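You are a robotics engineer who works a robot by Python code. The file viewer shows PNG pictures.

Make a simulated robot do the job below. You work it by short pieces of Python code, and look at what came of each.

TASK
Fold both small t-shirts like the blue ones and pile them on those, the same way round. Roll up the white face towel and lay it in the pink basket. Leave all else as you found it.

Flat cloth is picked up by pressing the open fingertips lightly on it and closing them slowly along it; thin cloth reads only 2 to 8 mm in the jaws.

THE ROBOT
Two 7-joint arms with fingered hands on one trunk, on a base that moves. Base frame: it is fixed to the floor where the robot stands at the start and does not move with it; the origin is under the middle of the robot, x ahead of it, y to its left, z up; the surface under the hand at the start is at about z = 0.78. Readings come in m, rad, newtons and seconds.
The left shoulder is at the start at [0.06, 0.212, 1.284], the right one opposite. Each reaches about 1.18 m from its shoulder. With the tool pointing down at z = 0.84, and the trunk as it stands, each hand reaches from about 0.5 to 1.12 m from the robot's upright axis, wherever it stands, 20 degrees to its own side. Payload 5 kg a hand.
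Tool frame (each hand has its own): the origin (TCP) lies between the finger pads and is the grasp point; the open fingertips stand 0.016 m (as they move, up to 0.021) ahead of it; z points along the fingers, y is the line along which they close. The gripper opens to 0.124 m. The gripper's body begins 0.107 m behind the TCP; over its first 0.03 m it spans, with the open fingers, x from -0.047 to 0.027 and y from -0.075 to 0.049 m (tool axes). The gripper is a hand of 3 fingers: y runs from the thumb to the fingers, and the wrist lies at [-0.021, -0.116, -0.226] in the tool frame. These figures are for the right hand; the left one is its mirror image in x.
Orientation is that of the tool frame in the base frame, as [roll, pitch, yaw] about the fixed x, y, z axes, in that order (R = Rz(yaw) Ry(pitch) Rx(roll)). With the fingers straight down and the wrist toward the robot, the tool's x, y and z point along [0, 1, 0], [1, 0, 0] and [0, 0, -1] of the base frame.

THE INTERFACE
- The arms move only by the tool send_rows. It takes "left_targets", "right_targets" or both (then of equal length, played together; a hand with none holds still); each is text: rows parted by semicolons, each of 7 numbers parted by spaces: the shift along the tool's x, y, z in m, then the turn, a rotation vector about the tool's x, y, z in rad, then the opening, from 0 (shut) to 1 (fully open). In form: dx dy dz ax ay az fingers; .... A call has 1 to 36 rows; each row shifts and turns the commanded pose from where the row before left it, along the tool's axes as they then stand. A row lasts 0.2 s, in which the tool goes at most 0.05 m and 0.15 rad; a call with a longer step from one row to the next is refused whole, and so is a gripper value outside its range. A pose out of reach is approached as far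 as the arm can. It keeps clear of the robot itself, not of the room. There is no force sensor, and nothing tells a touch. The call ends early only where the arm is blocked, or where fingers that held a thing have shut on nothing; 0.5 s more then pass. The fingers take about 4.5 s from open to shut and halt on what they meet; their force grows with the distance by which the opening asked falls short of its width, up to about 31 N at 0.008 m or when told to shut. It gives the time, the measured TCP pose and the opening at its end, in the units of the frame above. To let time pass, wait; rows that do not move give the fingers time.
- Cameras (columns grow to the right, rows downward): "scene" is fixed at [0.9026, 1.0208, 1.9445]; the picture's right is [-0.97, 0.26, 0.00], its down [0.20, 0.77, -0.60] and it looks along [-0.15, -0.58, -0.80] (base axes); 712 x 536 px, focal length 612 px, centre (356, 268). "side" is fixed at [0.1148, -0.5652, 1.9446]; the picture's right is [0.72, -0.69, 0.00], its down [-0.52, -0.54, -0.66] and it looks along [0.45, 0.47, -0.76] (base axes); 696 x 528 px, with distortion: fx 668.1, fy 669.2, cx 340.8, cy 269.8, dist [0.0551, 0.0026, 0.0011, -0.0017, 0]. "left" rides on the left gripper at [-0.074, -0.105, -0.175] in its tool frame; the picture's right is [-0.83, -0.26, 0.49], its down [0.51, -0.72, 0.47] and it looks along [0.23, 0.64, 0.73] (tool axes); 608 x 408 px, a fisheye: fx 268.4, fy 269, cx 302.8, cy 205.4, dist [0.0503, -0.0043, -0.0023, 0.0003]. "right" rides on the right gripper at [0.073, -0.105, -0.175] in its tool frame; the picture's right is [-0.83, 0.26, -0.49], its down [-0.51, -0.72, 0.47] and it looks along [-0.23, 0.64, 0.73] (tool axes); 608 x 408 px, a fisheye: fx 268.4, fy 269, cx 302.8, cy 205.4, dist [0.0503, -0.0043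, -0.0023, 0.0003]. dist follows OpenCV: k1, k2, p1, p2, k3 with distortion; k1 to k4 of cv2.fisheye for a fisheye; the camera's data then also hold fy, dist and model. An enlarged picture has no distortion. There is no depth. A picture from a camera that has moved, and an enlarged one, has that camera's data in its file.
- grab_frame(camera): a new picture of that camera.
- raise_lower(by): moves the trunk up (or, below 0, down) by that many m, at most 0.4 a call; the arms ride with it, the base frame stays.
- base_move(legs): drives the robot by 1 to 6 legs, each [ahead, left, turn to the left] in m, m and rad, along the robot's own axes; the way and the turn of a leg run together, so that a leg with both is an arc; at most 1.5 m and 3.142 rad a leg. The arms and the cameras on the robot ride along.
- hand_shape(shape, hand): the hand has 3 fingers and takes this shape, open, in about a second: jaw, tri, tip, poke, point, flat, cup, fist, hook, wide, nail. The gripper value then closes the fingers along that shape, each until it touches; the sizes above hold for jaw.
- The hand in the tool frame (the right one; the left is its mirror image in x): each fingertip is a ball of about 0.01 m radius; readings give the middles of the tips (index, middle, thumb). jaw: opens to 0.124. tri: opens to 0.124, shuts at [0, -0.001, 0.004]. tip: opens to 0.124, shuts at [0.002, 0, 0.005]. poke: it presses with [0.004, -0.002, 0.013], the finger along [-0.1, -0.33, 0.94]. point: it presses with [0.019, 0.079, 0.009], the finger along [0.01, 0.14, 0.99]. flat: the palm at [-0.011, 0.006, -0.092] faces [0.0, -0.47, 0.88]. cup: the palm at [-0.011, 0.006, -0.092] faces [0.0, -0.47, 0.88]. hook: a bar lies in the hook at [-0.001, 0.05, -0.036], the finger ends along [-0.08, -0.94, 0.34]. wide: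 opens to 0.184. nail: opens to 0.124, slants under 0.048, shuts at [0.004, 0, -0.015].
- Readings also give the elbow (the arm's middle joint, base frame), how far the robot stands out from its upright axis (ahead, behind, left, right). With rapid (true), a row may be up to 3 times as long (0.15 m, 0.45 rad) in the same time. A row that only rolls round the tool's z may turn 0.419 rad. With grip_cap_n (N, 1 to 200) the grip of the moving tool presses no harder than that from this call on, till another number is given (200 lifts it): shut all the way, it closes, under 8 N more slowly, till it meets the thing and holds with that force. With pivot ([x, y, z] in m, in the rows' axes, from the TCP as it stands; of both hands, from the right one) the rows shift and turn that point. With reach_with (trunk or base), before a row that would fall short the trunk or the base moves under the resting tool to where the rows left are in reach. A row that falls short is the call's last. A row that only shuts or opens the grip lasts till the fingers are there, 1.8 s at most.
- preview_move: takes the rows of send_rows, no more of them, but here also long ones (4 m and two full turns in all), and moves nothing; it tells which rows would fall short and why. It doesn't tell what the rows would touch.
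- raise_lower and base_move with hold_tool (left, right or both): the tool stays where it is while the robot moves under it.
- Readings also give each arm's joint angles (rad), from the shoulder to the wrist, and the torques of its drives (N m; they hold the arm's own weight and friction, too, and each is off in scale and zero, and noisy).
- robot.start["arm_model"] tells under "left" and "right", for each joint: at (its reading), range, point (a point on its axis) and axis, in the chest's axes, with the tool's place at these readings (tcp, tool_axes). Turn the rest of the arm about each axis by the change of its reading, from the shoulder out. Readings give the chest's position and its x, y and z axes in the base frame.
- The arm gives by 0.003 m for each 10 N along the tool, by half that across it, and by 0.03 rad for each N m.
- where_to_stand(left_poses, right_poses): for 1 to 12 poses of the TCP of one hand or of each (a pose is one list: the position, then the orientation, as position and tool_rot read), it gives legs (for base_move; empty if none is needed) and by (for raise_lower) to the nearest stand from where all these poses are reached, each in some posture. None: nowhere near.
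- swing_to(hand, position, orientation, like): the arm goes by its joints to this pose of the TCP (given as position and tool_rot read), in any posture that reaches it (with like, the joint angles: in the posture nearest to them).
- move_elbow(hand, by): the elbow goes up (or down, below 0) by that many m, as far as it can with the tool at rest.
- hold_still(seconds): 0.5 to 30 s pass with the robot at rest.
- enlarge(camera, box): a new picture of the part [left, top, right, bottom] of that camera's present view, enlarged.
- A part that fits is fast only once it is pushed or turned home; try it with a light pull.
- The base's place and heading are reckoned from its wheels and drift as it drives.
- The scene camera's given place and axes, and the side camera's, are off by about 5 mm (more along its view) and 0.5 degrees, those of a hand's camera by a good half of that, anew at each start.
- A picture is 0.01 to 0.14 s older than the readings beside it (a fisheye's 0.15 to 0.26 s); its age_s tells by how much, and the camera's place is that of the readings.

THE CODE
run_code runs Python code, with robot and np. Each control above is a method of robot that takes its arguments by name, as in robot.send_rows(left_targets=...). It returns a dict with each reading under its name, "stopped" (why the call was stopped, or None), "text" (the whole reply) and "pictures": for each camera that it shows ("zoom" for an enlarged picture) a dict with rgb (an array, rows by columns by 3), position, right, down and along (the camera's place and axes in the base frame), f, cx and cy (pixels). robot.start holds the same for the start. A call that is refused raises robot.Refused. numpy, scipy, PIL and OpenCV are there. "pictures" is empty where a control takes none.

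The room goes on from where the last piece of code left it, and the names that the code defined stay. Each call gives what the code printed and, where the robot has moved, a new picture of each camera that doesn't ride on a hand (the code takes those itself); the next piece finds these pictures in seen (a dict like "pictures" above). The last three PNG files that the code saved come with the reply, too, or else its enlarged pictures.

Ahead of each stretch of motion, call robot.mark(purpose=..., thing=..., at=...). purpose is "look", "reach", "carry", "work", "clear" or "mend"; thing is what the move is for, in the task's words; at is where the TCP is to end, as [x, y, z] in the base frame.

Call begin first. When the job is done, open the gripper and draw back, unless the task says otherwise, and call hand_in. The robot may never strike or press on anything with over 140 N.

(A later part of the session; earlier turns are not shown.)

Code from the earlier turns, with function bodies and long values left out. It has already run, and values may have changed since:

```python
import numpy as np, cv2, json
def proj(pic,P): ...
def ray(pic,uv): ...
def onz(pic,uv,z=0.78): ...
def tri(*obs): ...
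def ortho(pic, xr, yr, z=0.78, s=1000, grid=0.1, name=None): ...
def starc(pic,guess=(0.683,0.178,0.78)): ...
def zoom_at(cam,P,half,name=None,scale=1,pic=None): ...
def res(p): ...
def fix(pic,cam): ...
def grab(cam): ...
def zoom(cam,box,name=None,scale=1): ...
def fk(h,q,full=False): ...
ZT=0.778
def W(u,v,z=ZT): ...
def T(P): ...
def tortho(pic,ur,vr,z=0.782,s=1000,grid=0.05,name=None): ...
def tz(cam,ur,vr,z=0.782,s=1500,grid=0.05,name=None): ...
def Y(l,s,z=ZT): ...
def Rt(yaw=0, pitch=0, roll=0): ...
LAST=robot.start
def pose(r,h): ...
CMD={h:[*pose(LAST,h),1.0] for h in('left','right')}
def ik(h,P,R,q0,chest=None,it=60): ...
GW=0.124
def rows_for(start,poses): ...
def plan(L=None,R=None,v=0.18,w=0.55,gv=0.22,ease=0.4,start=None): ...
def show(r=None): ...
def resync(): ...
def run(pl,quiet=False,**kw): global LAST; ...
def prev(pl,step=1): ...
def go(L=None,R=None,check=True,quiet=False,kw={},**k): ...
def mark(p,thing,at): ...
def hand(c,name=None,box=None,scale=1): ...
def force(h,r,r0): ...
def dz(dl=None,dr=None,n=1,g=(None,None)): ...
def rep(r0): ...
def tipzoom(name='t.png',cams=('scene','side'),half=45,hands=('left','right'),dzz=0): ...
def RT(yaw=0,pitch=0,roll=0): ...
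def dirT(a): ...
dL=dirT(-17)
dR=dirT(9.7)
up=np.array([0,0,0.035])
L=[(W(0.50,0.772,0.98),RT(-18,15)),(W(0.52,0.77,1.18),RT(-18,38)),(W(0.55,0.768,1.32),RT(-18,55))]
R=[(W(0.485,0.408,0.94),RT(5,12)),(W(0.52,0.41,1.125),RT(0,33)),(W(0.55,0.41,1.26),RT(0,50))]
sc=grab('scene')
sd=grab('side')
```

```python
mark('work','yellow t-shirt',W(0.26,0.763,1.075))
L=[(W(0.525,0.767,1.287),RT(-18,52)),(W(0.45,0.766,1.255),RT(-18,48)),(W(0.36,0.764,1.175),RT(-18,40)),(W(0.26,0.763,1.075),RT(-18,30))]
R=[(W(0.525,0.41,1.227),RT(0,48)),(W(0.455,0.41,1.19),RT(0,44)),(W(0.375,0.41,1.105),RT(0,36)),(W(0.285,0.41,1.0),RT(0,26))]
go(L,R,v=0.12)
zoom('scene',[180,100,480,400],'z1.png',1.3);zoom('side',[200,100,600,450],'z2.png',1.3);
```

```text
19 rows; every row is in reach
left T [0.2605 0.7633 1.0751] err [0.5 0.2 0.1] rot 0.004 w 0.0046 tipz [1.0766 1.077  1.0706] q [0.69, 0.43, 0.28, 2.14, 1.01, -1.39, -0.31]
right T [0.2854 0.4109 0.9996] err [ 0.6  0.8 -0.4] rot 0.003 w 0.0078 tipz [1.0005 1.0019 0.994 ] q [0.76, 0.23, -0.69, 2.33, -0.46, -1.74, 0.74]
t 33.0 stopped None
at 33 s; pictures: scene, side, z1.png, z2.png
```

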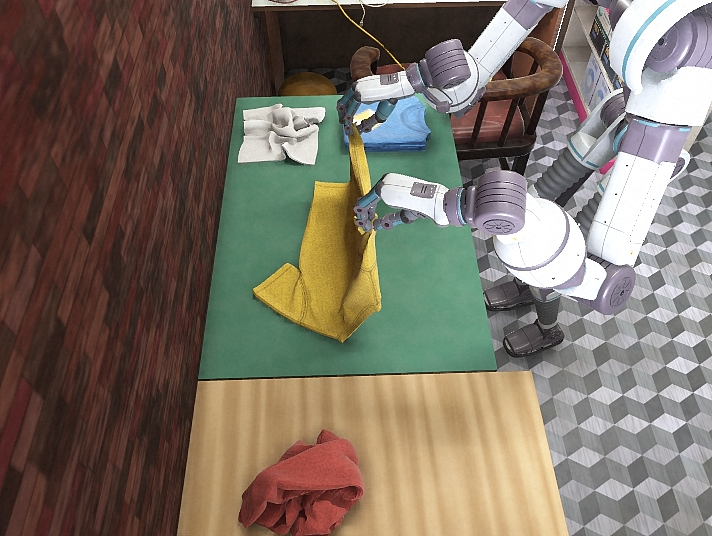

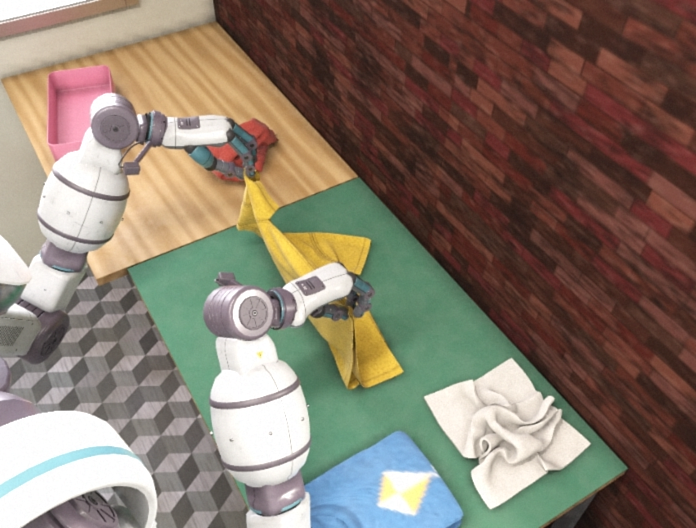

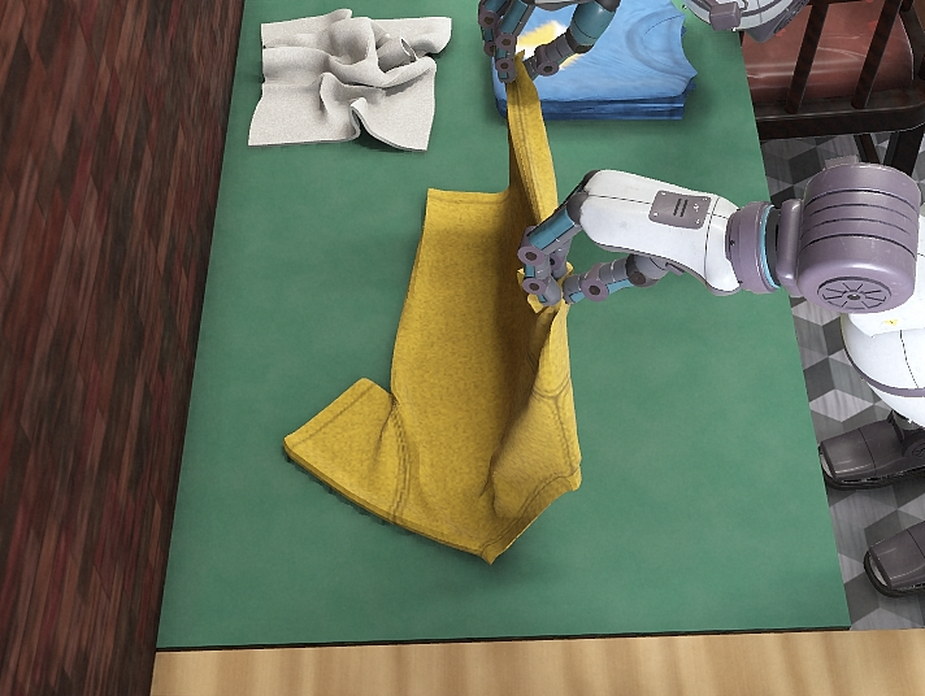

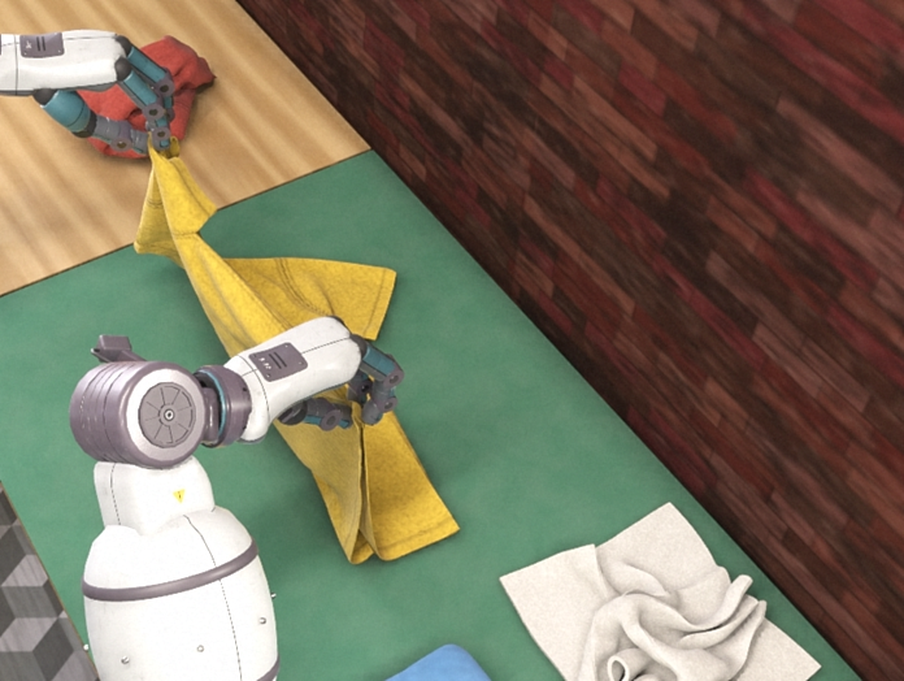

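```python
tz('scene',(0.1,0.62),(0.3,0.93),s=1400,name='o1.png');
tz('scene',(0.0,0.4),(0.0,0.35),z=0.831,s=2200,name='o2.png');
tz('side',(0.0,0.4),(0.0,0.35),z=0.831,s=2200,name='o3.png');
```

```text
at 34 s; pictures: o1.png, o2.png, o3.png
```

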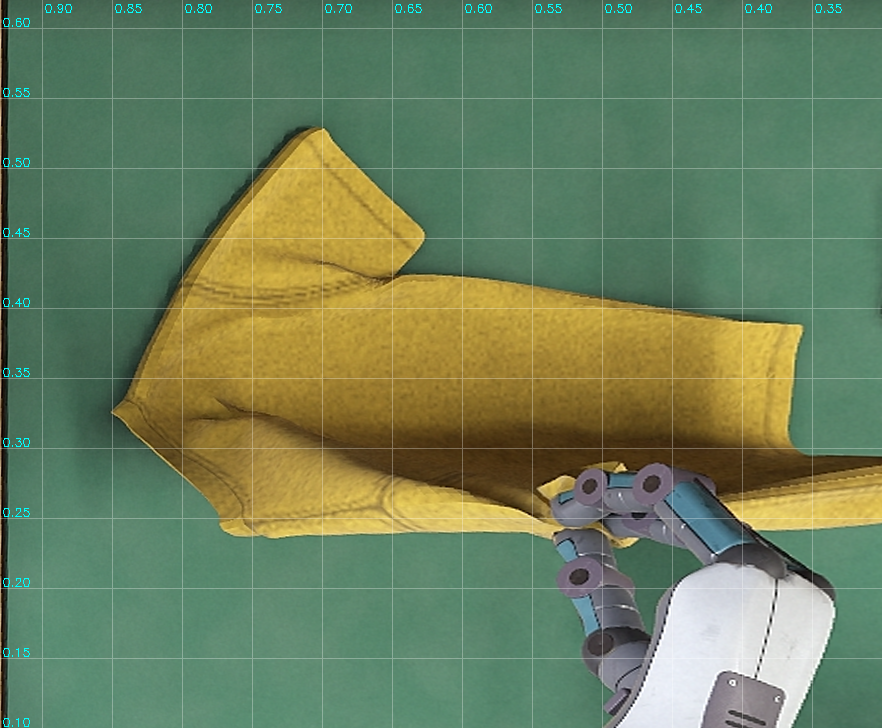

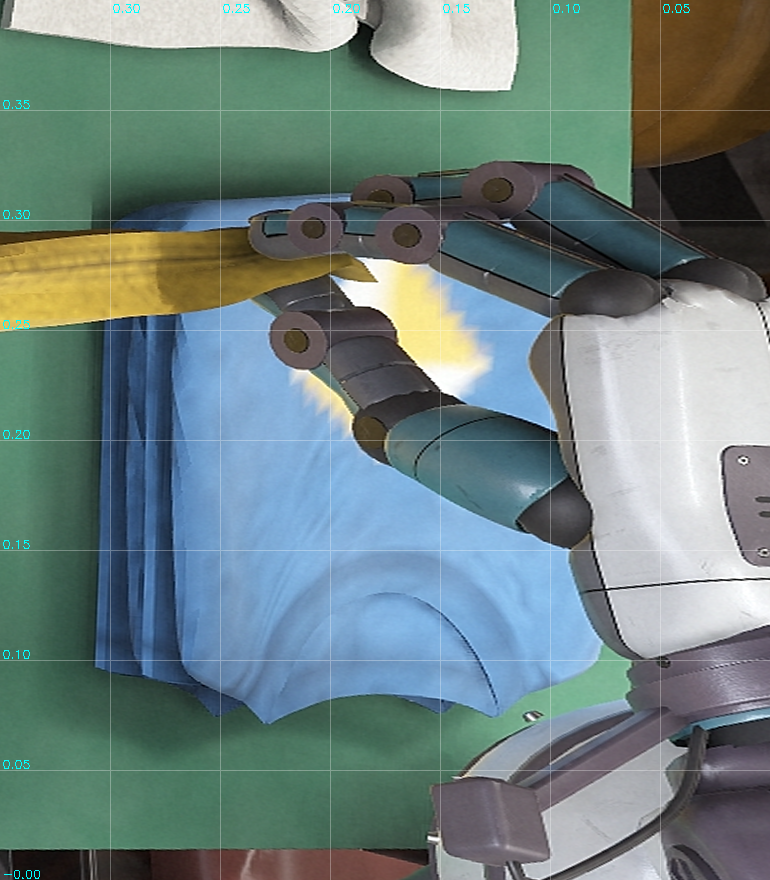

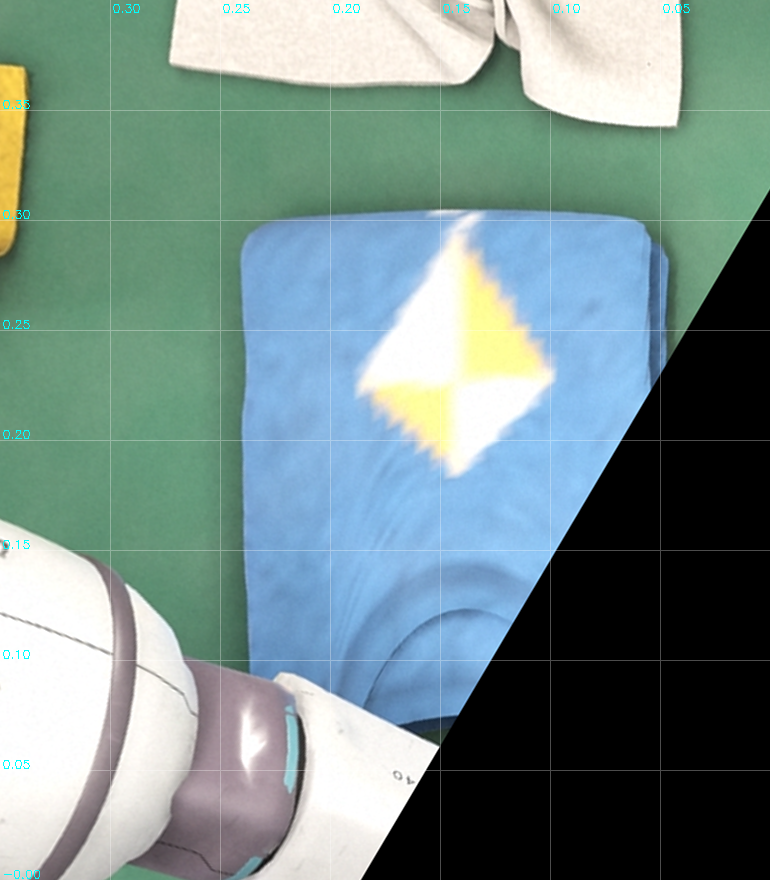

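```python
L=[(W(0.15,0.77,0.975),RT(-22,15)),(W(0.06,0.78,0.885),RT(-24,3)),(W(0.012,0.786,0.83),RT(-25,-5))]
R=[(W(0.19,0.414,0.91),RT(-2,8)),(W(0.11,0.42,0.84),RT(-4,-6)),(W(0.068,0.425,0.812),RT(-5,-12))]
pl=plan(L,R,v=0.11);prev(pl)
for h in pl:
    q=LAST[h+'_joint angles']
    for x in pl[h]: q,e,pts=ik(h,x[0],x[1],q)
    print(h,q.round(2),e,pts[3].round(2),pts[5].round(2))
```

```text
18 rows; every row is in reach
left [ 0.12  0.54  0.38  2.25  0.98 -1.57 -0.51] 3.0167936119901435e-05 [-0.02  0.47  0.89] [0.38 0.46 1.06]
right [ 0.31  0.   -0.64  2.33 -0.44 -1.95  0.72] 8.84731597512118e-06 [ 0.05 -0.19  0.8 ] [0.35 0.02 1.06]
at 34 s; pictures: scene, side
```

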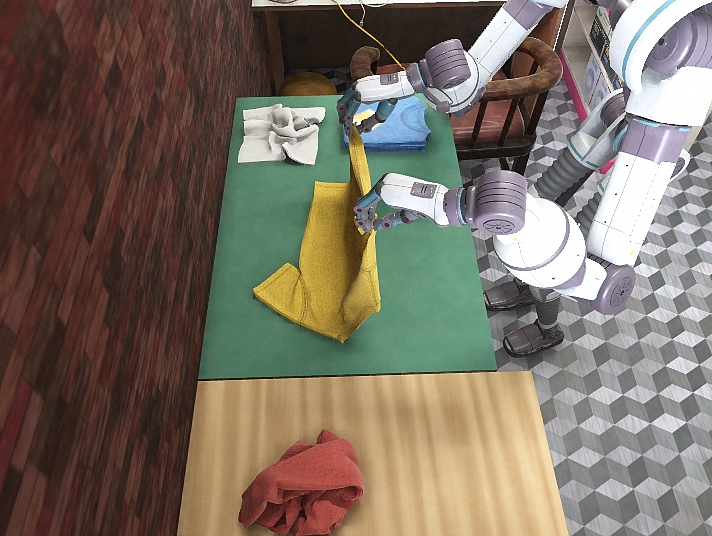

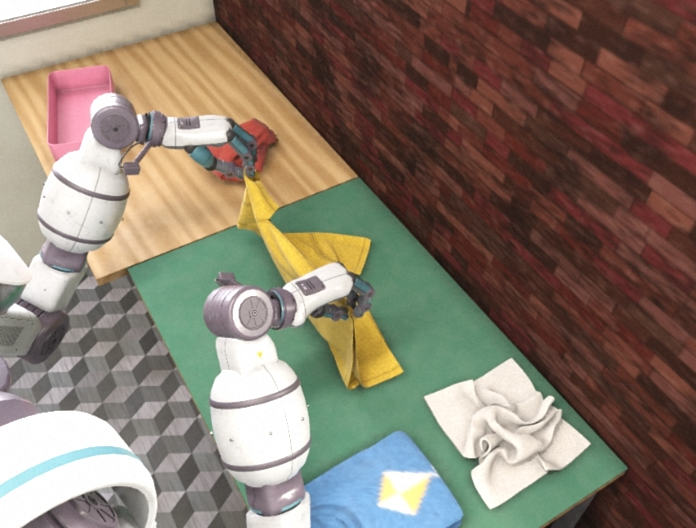

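```python
mark('work','yellow t-shirt',W(0.012,0.786,0.83))
run(pl)
tz('scene',(-0.05,0.6),(0.3,0.93),s=1400,name='o1.png');tz('side',(-0.05,0.6),(0.3,0.93),s=1400,name='o2.png');
```

```text
left T [0.0122 0.7858 0.8296] err [ 0.1 -0.3 -0.4] rot 0.002 w 0.0043 tipz [0.8244 0.8263 0.8294] q [0.12, 0.53, 0.38, 2.25, 0.98, -1.57, -0.52]
right T [0.0684 0.4251 0.8116] err [ 0.5  0.  -0.4] rot 0.008 w 0.0078 tipz [0.8055 0.8058 0.8112] q [0.39, 0.1, -0.71, 2.33, -0.35, -2.0, 0.86]
t 37.9 stopped None
at 38 s; pictures: scene, side, o1.png, o2.png
```

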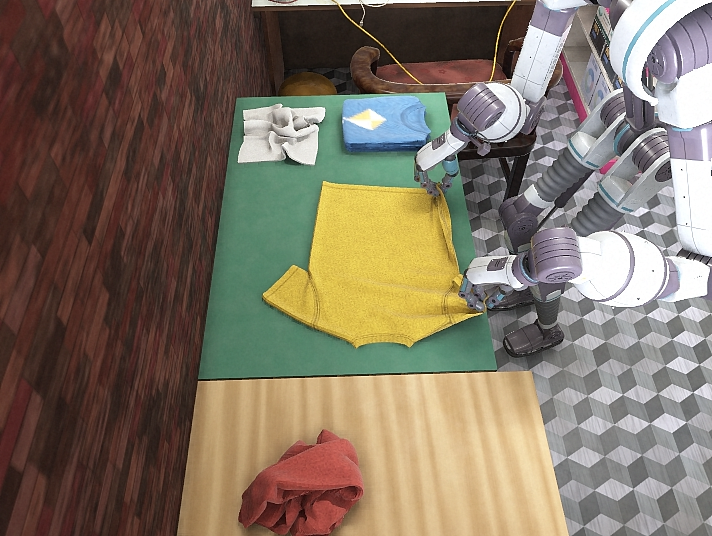

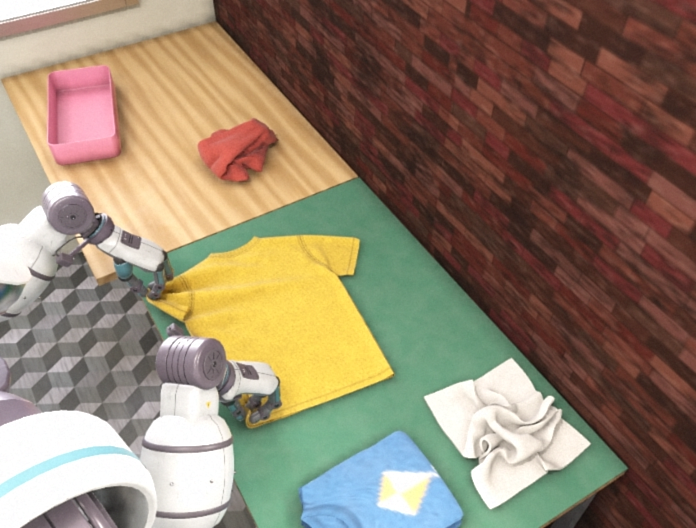

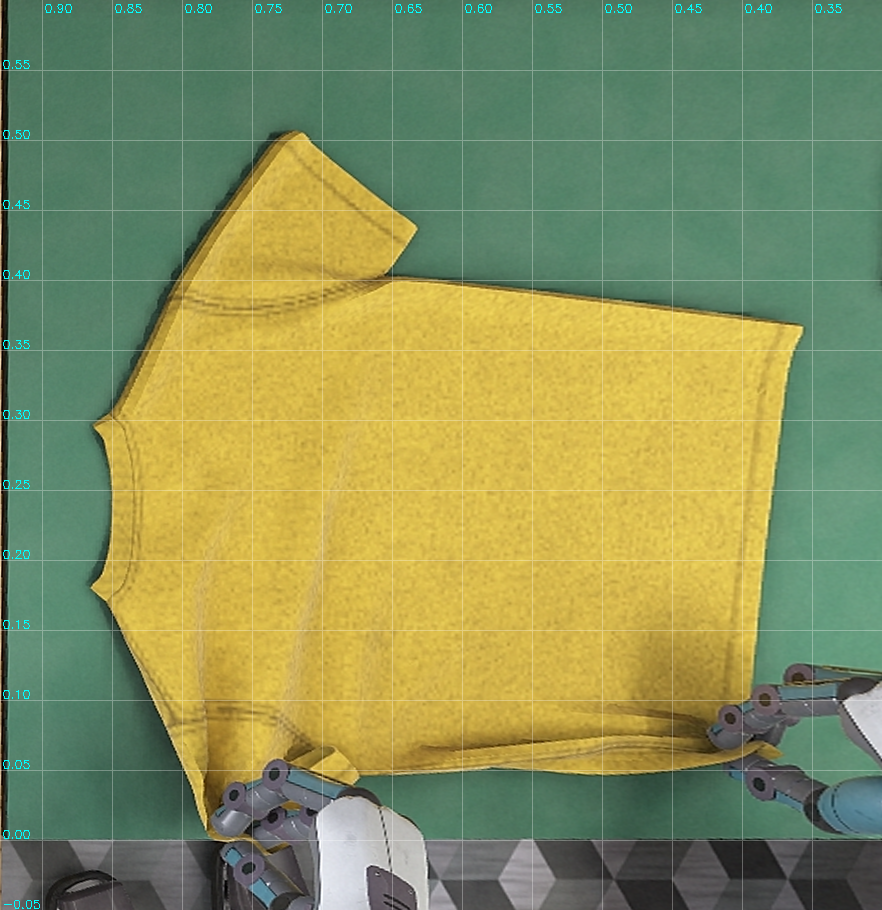

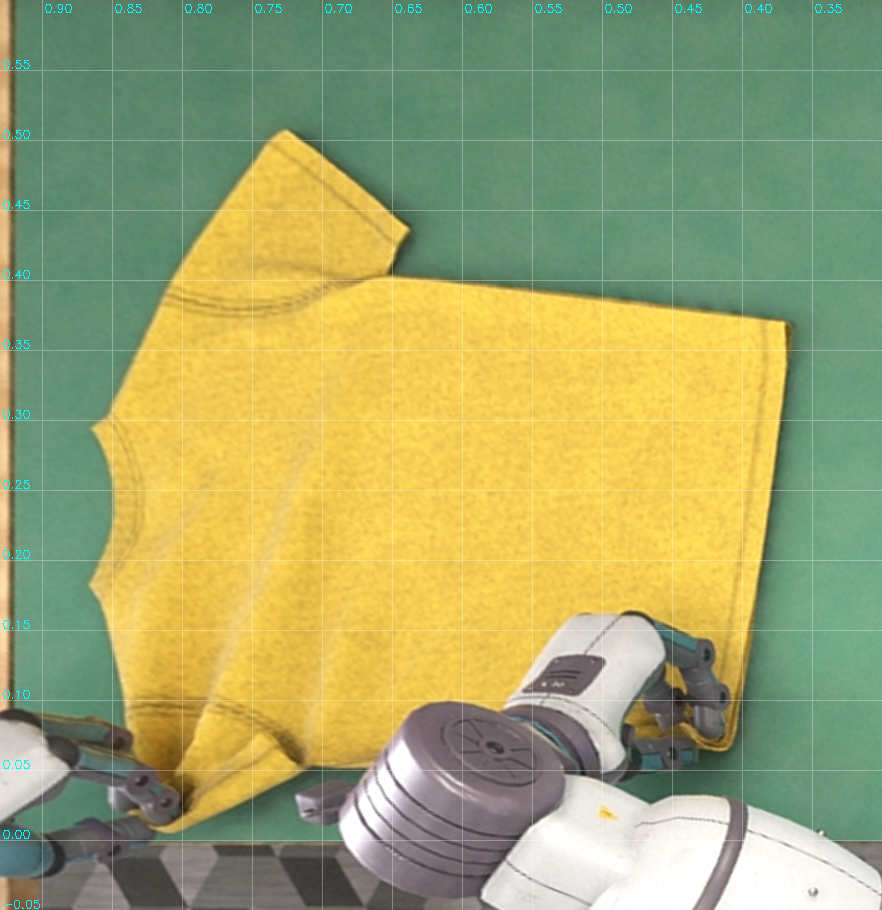

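```python
def frame(hem,col):
    hem=np.array(hem);col=np.array(col);e=(col-hem)/np.linalg.norm(col-hem);n=np.array([e[1],-e[0]])
    f=lambda l,s,z=ZT: W(*(hem+l*n+s*e),z)
    f.inv=lambda P:(float((T(P)[:2]-hem)@n),float((T(P)[:2]-hem)@e))
    f.yaw=np.degrees(np.arctan2(n[1],n[0]));return f
S=frame((0.187,0.386),(0.24,0.864))
print(S.inv(CMD['left'][0]),S.inv(CMD['right'][0]),S.yaw)
mark('work','yellow t-shirt',S(0.038,0.384,0.812))
L=[(S(-0.18,0.382,0.875),RT(-25,-3)),(S(-0.095,0.384,0.905),RT(-26,0)),(S(-0.015,0.384,0.88),RT(-28,0)),(S(0.038,0.384,0.812),RT(-28,0))]
R=[(S(-0.113,0.027,0.821),RT(-5,-10)),(S(-0.097,0.027,0.824),RT(-6,-8)),(S(-0.08,0.027,0.818),RT(-7,-6)),(S(-0.066,0.027,0.803),RT(-7,-5))]
go(L,R,v=0.10)
tz('scene',(-0.05,0.6),(0.3,0.93),s=1400,name='o1.png');tz('side',(-0.05,0.6),(0.3,0.93),s=1400,name='o2.png');
tipzoom(cams=('scene','side','hand'),half=50)
```

```text
(-0.21801540911670184, 0.378278047721087) (-0.12257310779227908, 0.025648260099709143) -6.327035424783366
18 rows; every row is in reach
left T [0.2676 0.7637 0.8126] err [0.5 0.1 0.6] rot 0.006 w 0.0043 tipz [0.8083 0.81   0.8117] q [0.66, 0.47, -0.02, 1.78, 0.85, -1.46, -0.53]
right T [0.1249 0.4206 0.8025] err [ 0.6  0.4 -0.5] rot 0.004 w 0.0078 tipz [0.7976 0.7981 0.8011] q [0.43, 0.13, -0.7, 2.26, -0.39, -1.89, 0.89]
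t 42.2 stopped None
at 44 s; pictures: scene, side, o1.png, o2.png, t.png
```

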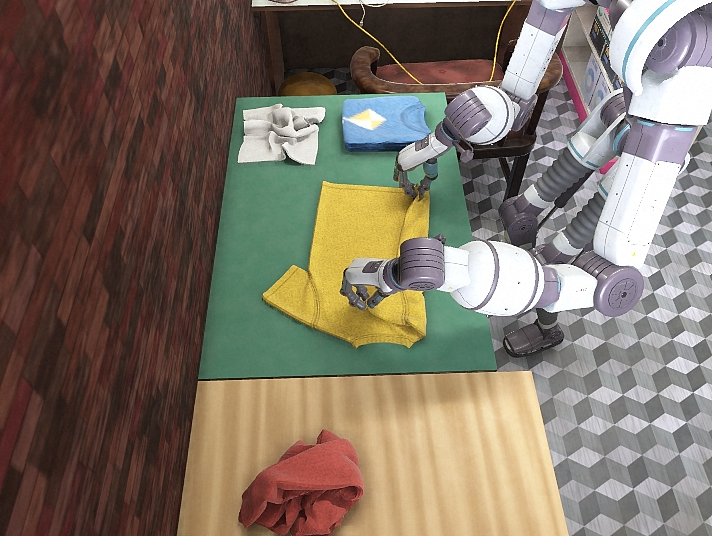

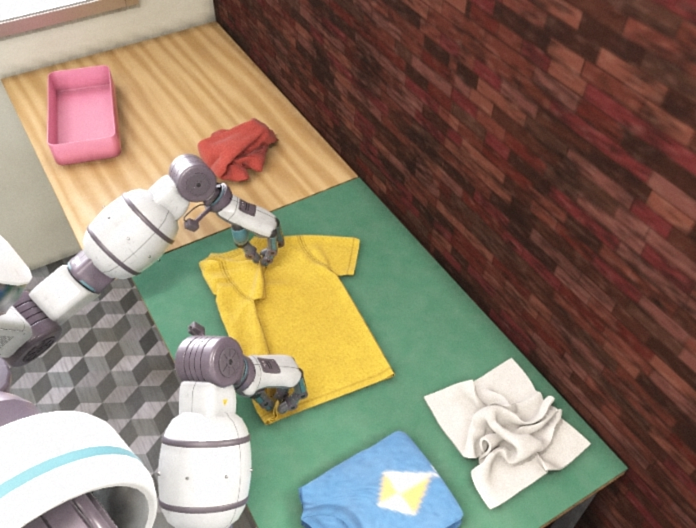

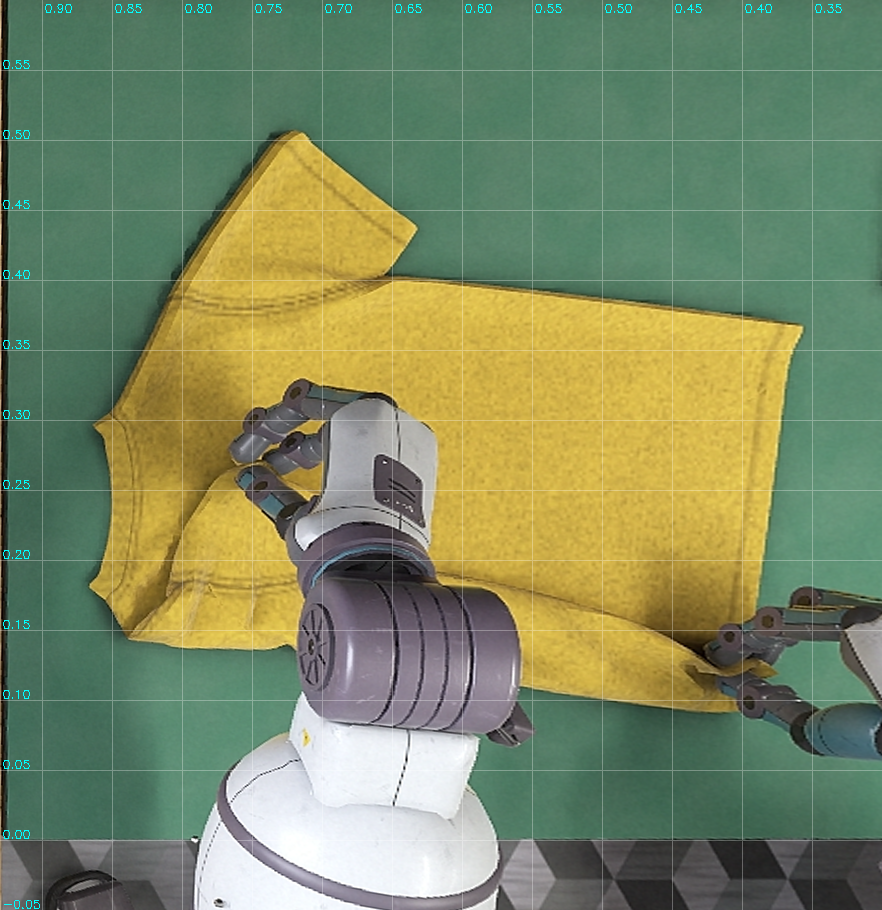

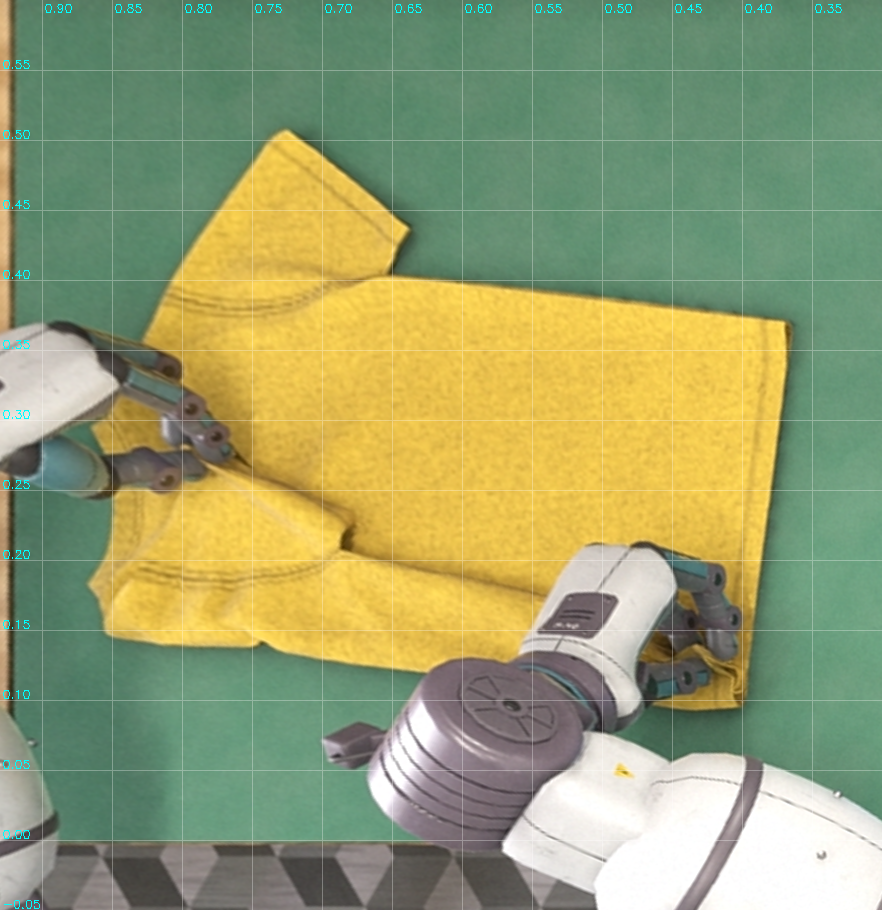

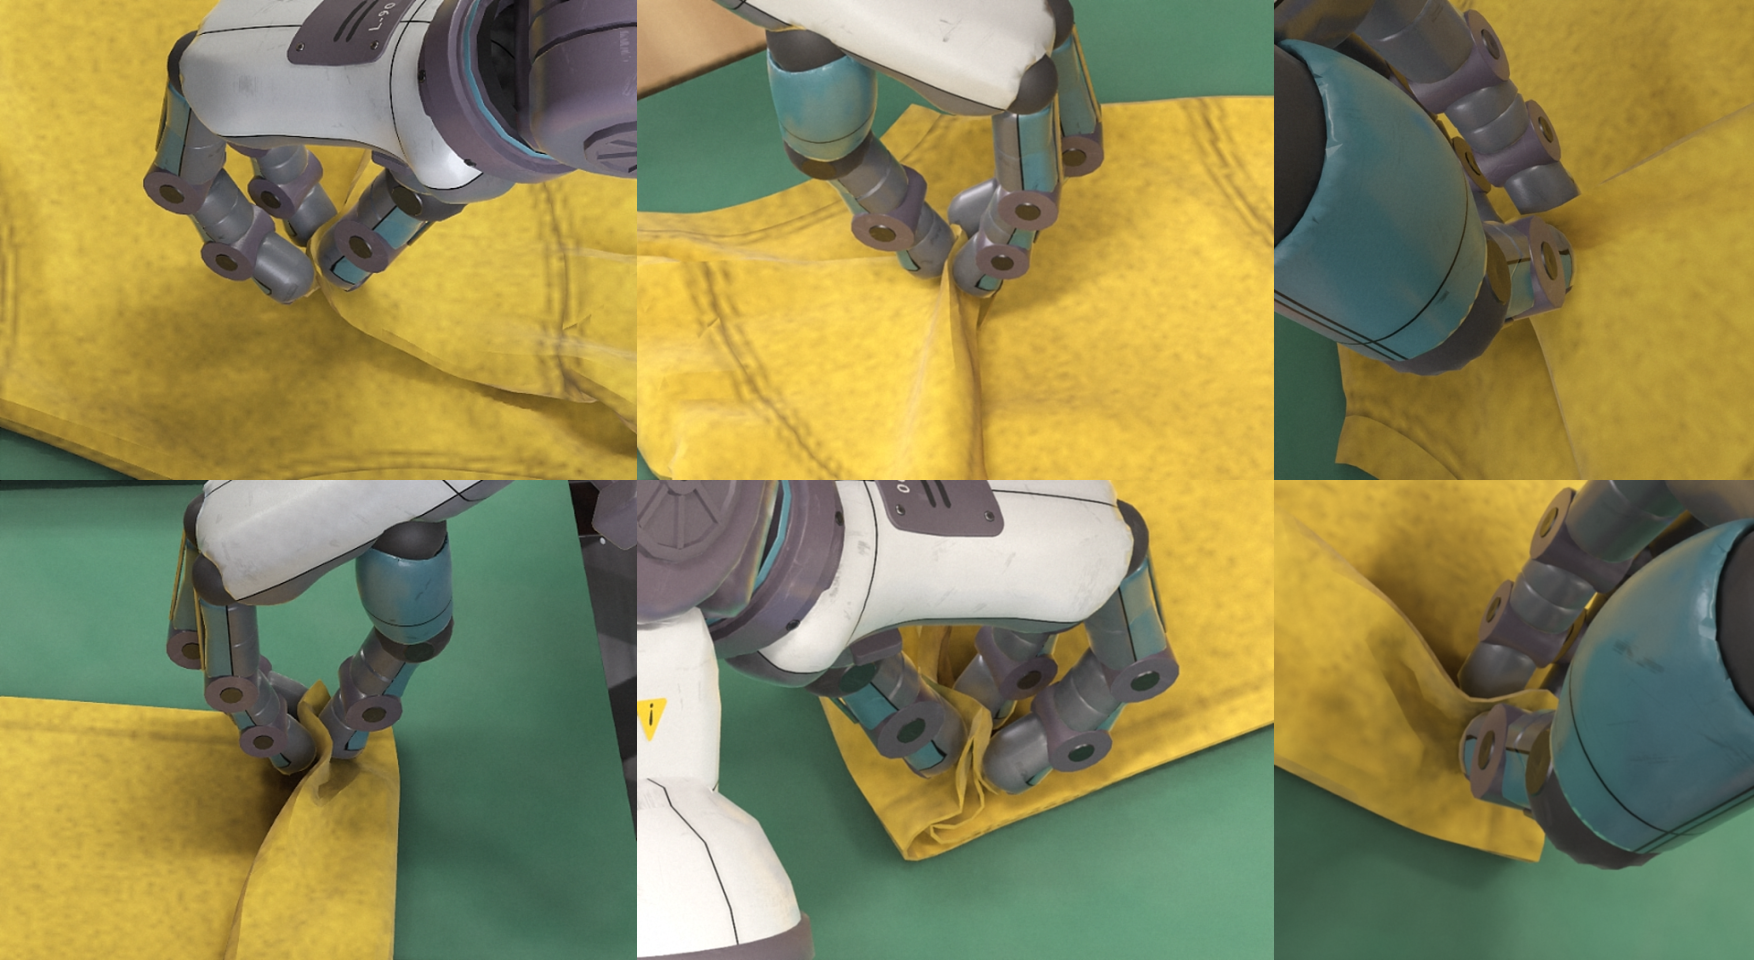

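```python
def edgept(E,yaw,z,g=0.43,out=0.012,side=+1):
    # TCP so that the fingers (side=+1) or the thumb (side=-1) stand 'out' beyond the edge point E (table u,v)
    half=(g*GW+0.02)/2
    return W(E[0],E[1],z)-side*dirT(yaw)*(half-out)
mark('clear','yellow t-shirt',S(0.08,0.384,0.84))
dL=dirT(-28);dR=dirT(-7)
run({'left':[(CMD['left'][0]+dL*0.006,CMD['left'][1],0.12),(CMD['left'][0]+dL*0.012,CMD['left'][1],0.2)],'right':[(CMD['right'][0]+dR*0.004,CMD['right'][1],0.14),(CMD['right'][0]+dR*0.009,CMD['right'][1],0.22)]},quiet=True)
EL=(0.492,0.704);ER=(0.371,0.393)
mark('reach','yellow t-shirt',edgept(EL,-37,0.791))
go([(CMD['left'][0]+dL*0.03+[0,0,0.012],None,0.25),(S(0.15,0.37,0.85),RT(-33,0),0.35),(edgept(EL,-37,0.825),RT(-37,0),0.43)],
   [(CMD['right'][0]+dR*0.035+[0,0,0.008],None,0.27),(S(0.06,0.028,0.845),RT(-7,0),0.35),(edgept(ER,-6.3,0.825),RT(-6.3,0),0.43)],v=[0.06,0.15,0.15])
tz('scene',(0.05,0.6),(0.3,0.93),s=1400,name='o1.png');tz('side',(0.05,0.6),(0.3,0.93),s=1400,name='o2.png');
```

```text
12 rows; every row is in reach
left T [0.4729 0.7186 0.825 ] err [ 0.5 -0.4  0. ] rot 0.005 w 0.0521 tipz [0.8199 0.82   0.8215] q [1.12, 0.3, -0.24, 1.19, 0.84, -1.37, -0.75]
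right T [0.3468 0.3956 0.8245] err [ 0.3 -0.2 -0.5] rot 0.005 w 0.0529 tipz [0.8194 0.8194 0.8215] q [0.74, 0.21, -0.52, 1.94, -0.14, -1.71, 0.82]
t 47.5 stopped None
at 47 s; pictures: scene, side, o1.png, o2.png
```

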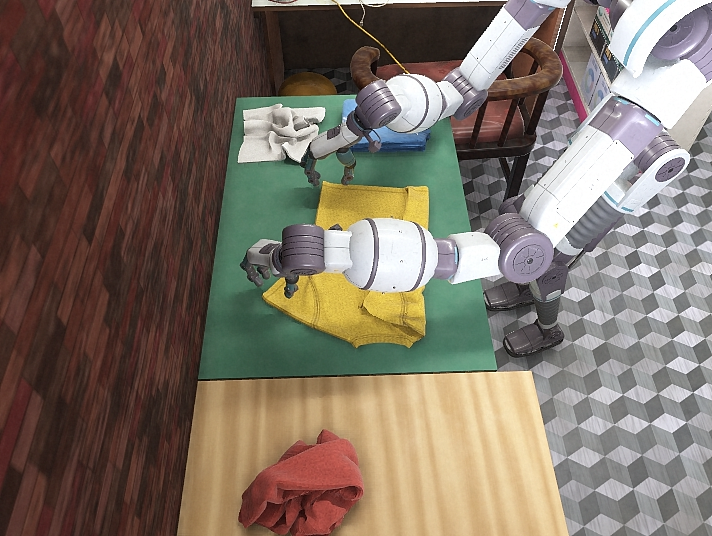

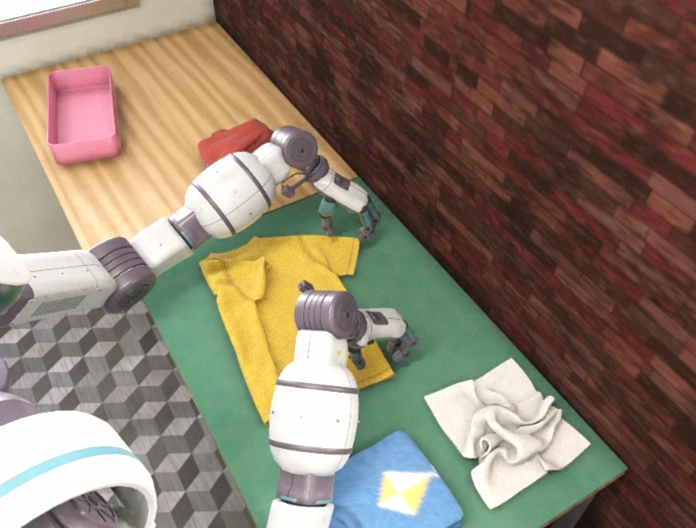

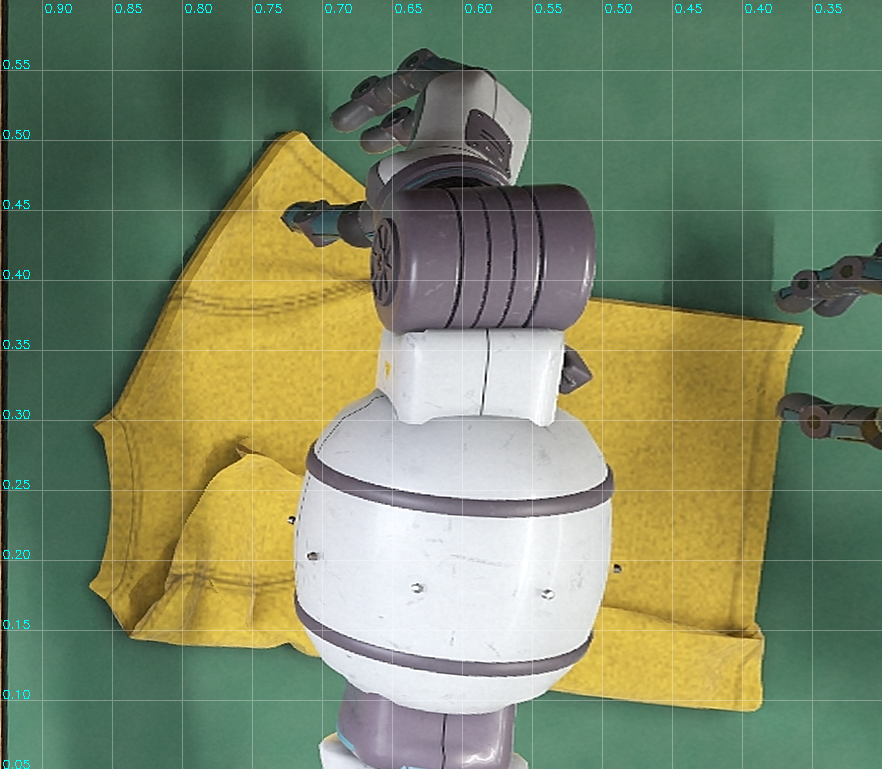

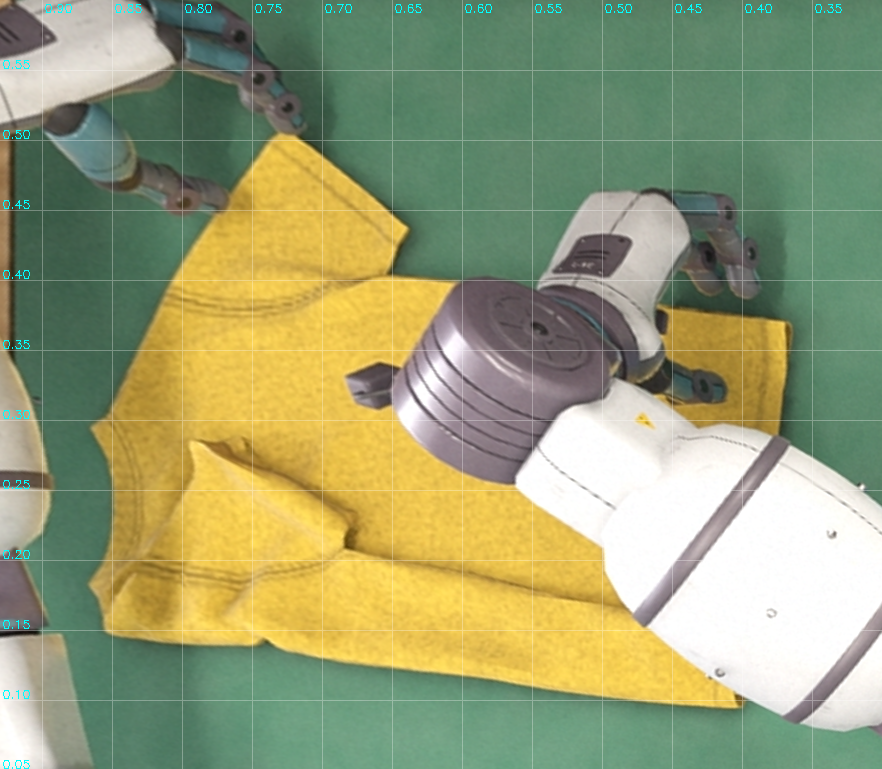

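```python
def pinch(hands,z=0.791,keep=-1,cap=12,g1=0.10,look=None,down=True):
    # lower to z, then close while the thumb (keep=-1), the fingers (keep=+1) or the middle (0) stay in place
    zz=z if isinstance(z,dict) else {h:z for h in hands};kp=keep if isinstance(keep,dict) else {h:keep for h in hands}
    if down:
        r0=LAST
        w={h:[(np.r_[CMD[h][0][:2],zz[h]],)] for h in hands}
        go(w.get('left'),w.get('right'),v=0.05,check=False,quiet=True);rep(r0)
    w={}
    for h in hands:
        d=CMD[h][1][:,1].copy();d[2]=0;d/=np.linalg.norm(d)
        w[h]=[(CMD[h][0]+kp[h]*d*(CMD[h][2]-g1)*GW/2,None,g1)]
    go(w.get('left'),w.get('right'),gv=0.16,ease=0.01,check=False,quiet=True,kw=dict(grip_cap_n=cap))
    if look: tipzoom(look,cams=('scene','side','hand'),half=35,hands=hands)
    run({h:[(CMD[h][0],CMD[h][1],0.0)] for h in hands},grip_cap_n=cap)
mark('reach','yellow t-shirt',edgept(EL,-37,0.791))
pinch(('left','right'))
tipzoom(cams=('scene','side','hand'),half=35)
print(S.inv(CMD['left'][0]),S.inv(CMD['right'][0]))
```

```text
left cmd 0.7910 z 0.7921 tips [0.787 0.787 0.789] w 0.0521 F [ 1.5 -1.2  1.2] [-1.64  1.25 -0.44 -0.95 -0.06 -0.34  0.1 ]
right cmd 0.7910 z 0.7921 tips [0.787  0.787  0.7891] w 0.0532 F [ 0.5 -0.8  4.4] [-3.07 -0.3  -0.87 -1.96  0.32 -0.49 -0.12]
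left T [0.4557 0.7316 0.7914] err [-0.1  0.5  0.4] rot 0.003 w 0.0116 tipz [0.7881 0.7884 0.79  ] q [1.07, 0.32, -0.23, 1.19, 0.86, -1.34, -0.79]
right T [0.326  0.3977 0.7915] err [-0.3 -0.2  0.5] rot 0.002 w 0.0103 tipz [0.7878 0.7879 0.7903] q [0.68, 0.21, -0.54, 1.95, -0.18, -1.66, 0.84]
t 52.5 stopped None
(0.22929021390355903, 0.37269247889259155) (0.13698785000007452, 0.027213481656273884)
at 53 s; pictures: scene, side, t.png
```

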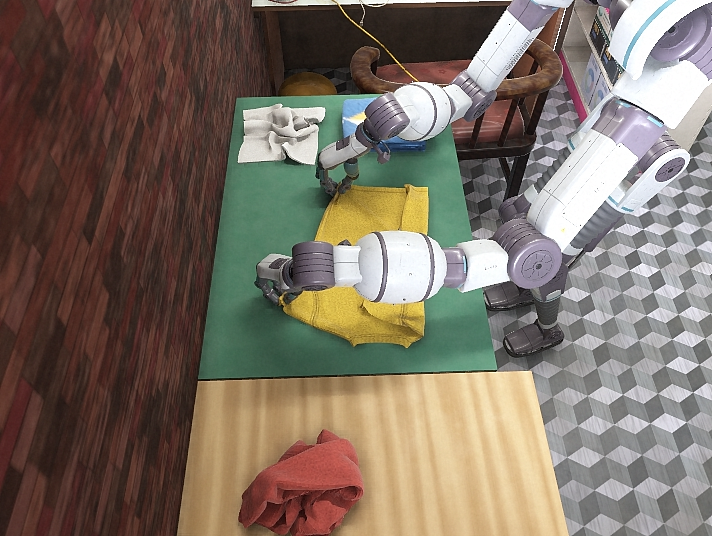

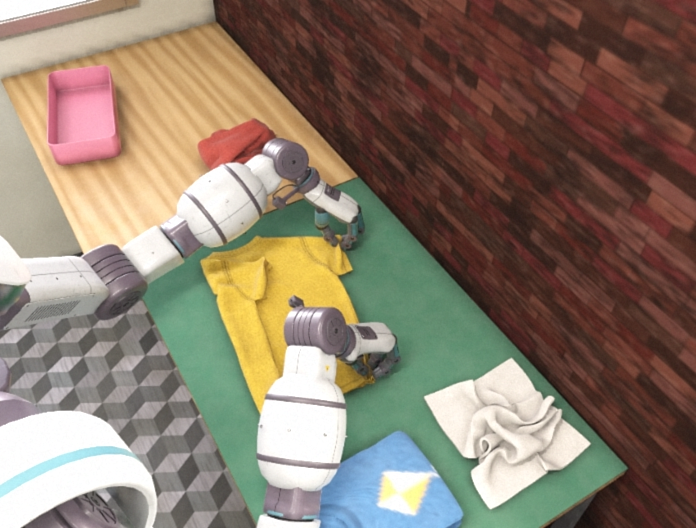

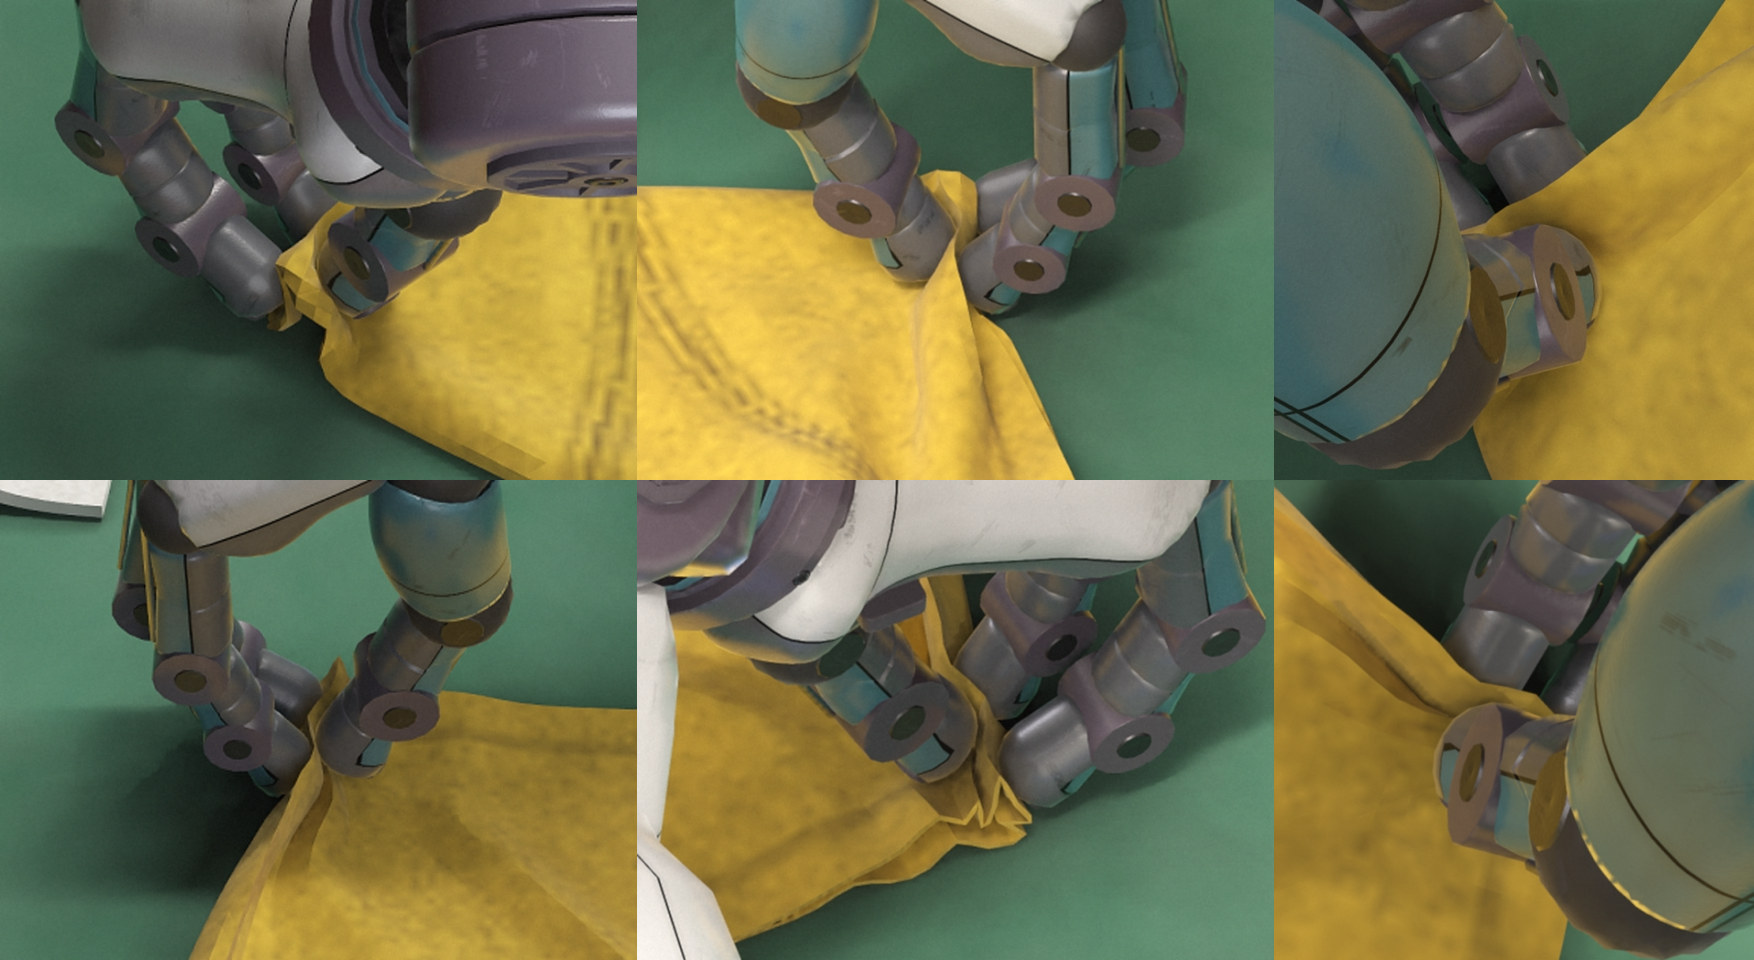

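```python
mark('work','yellow t-shirt',S(-0.042,0.372,0.818))
L=[(S(0.215,0.372,0.845),RT(-33,0)),(S(0.165,0.372,0.895),RT(-22,4)),(S(0.09,0.372,0.912),RT(-10,9)),(S(0.012,0.372,0.885),RT(2,15)),(S(-0.042,0.372,0.82),RT(10,20))]
R=[(S(0.131,0.027,0.812),RT(-6,0)),(S(0.114,0.027,0.829),RT(-6,4)),(S(0.092,0.027,0.834),RT(-6,9)),(S(0.068,0.027,0.825),RT(-6,14)),(S(0.051,0.027,0.807),RT(-6,18))]
go(L,R,v=0.10)
tz('scene',(0.05,0.5),(0.3,0.93),s=1400,name='o1.png');tz('side',(0.05,0.5),(0.3,0.93),s=1400,name='o2.png');
tipzoom(cams=('scene','side','hand'),half=50)
```

```text
21 rows; every row is in reach
left T [0.1862 0.76   0.8204] err [-0.2 -0.3  0.4] rot 0.005 w 0.0051 tipz [0.8199 0.8211 0.8155] q [0.23, 0.23, 0.19, 2.19, 0.37, -1.05, -0.08]
right T [0.2406 0.4069 0.8064] err [-0.2 -0.3 -0.6] rot 0.005 w 0.0097 tipz [0.8058 0.8074 0.8029] q [0.52, 0.28, -0.77, 2.15, -0.57, -1.59, 1.02]
t 57.3 stopped None
at 58 s; pictures: scene, side, o1.png, o2.png, t.png
```

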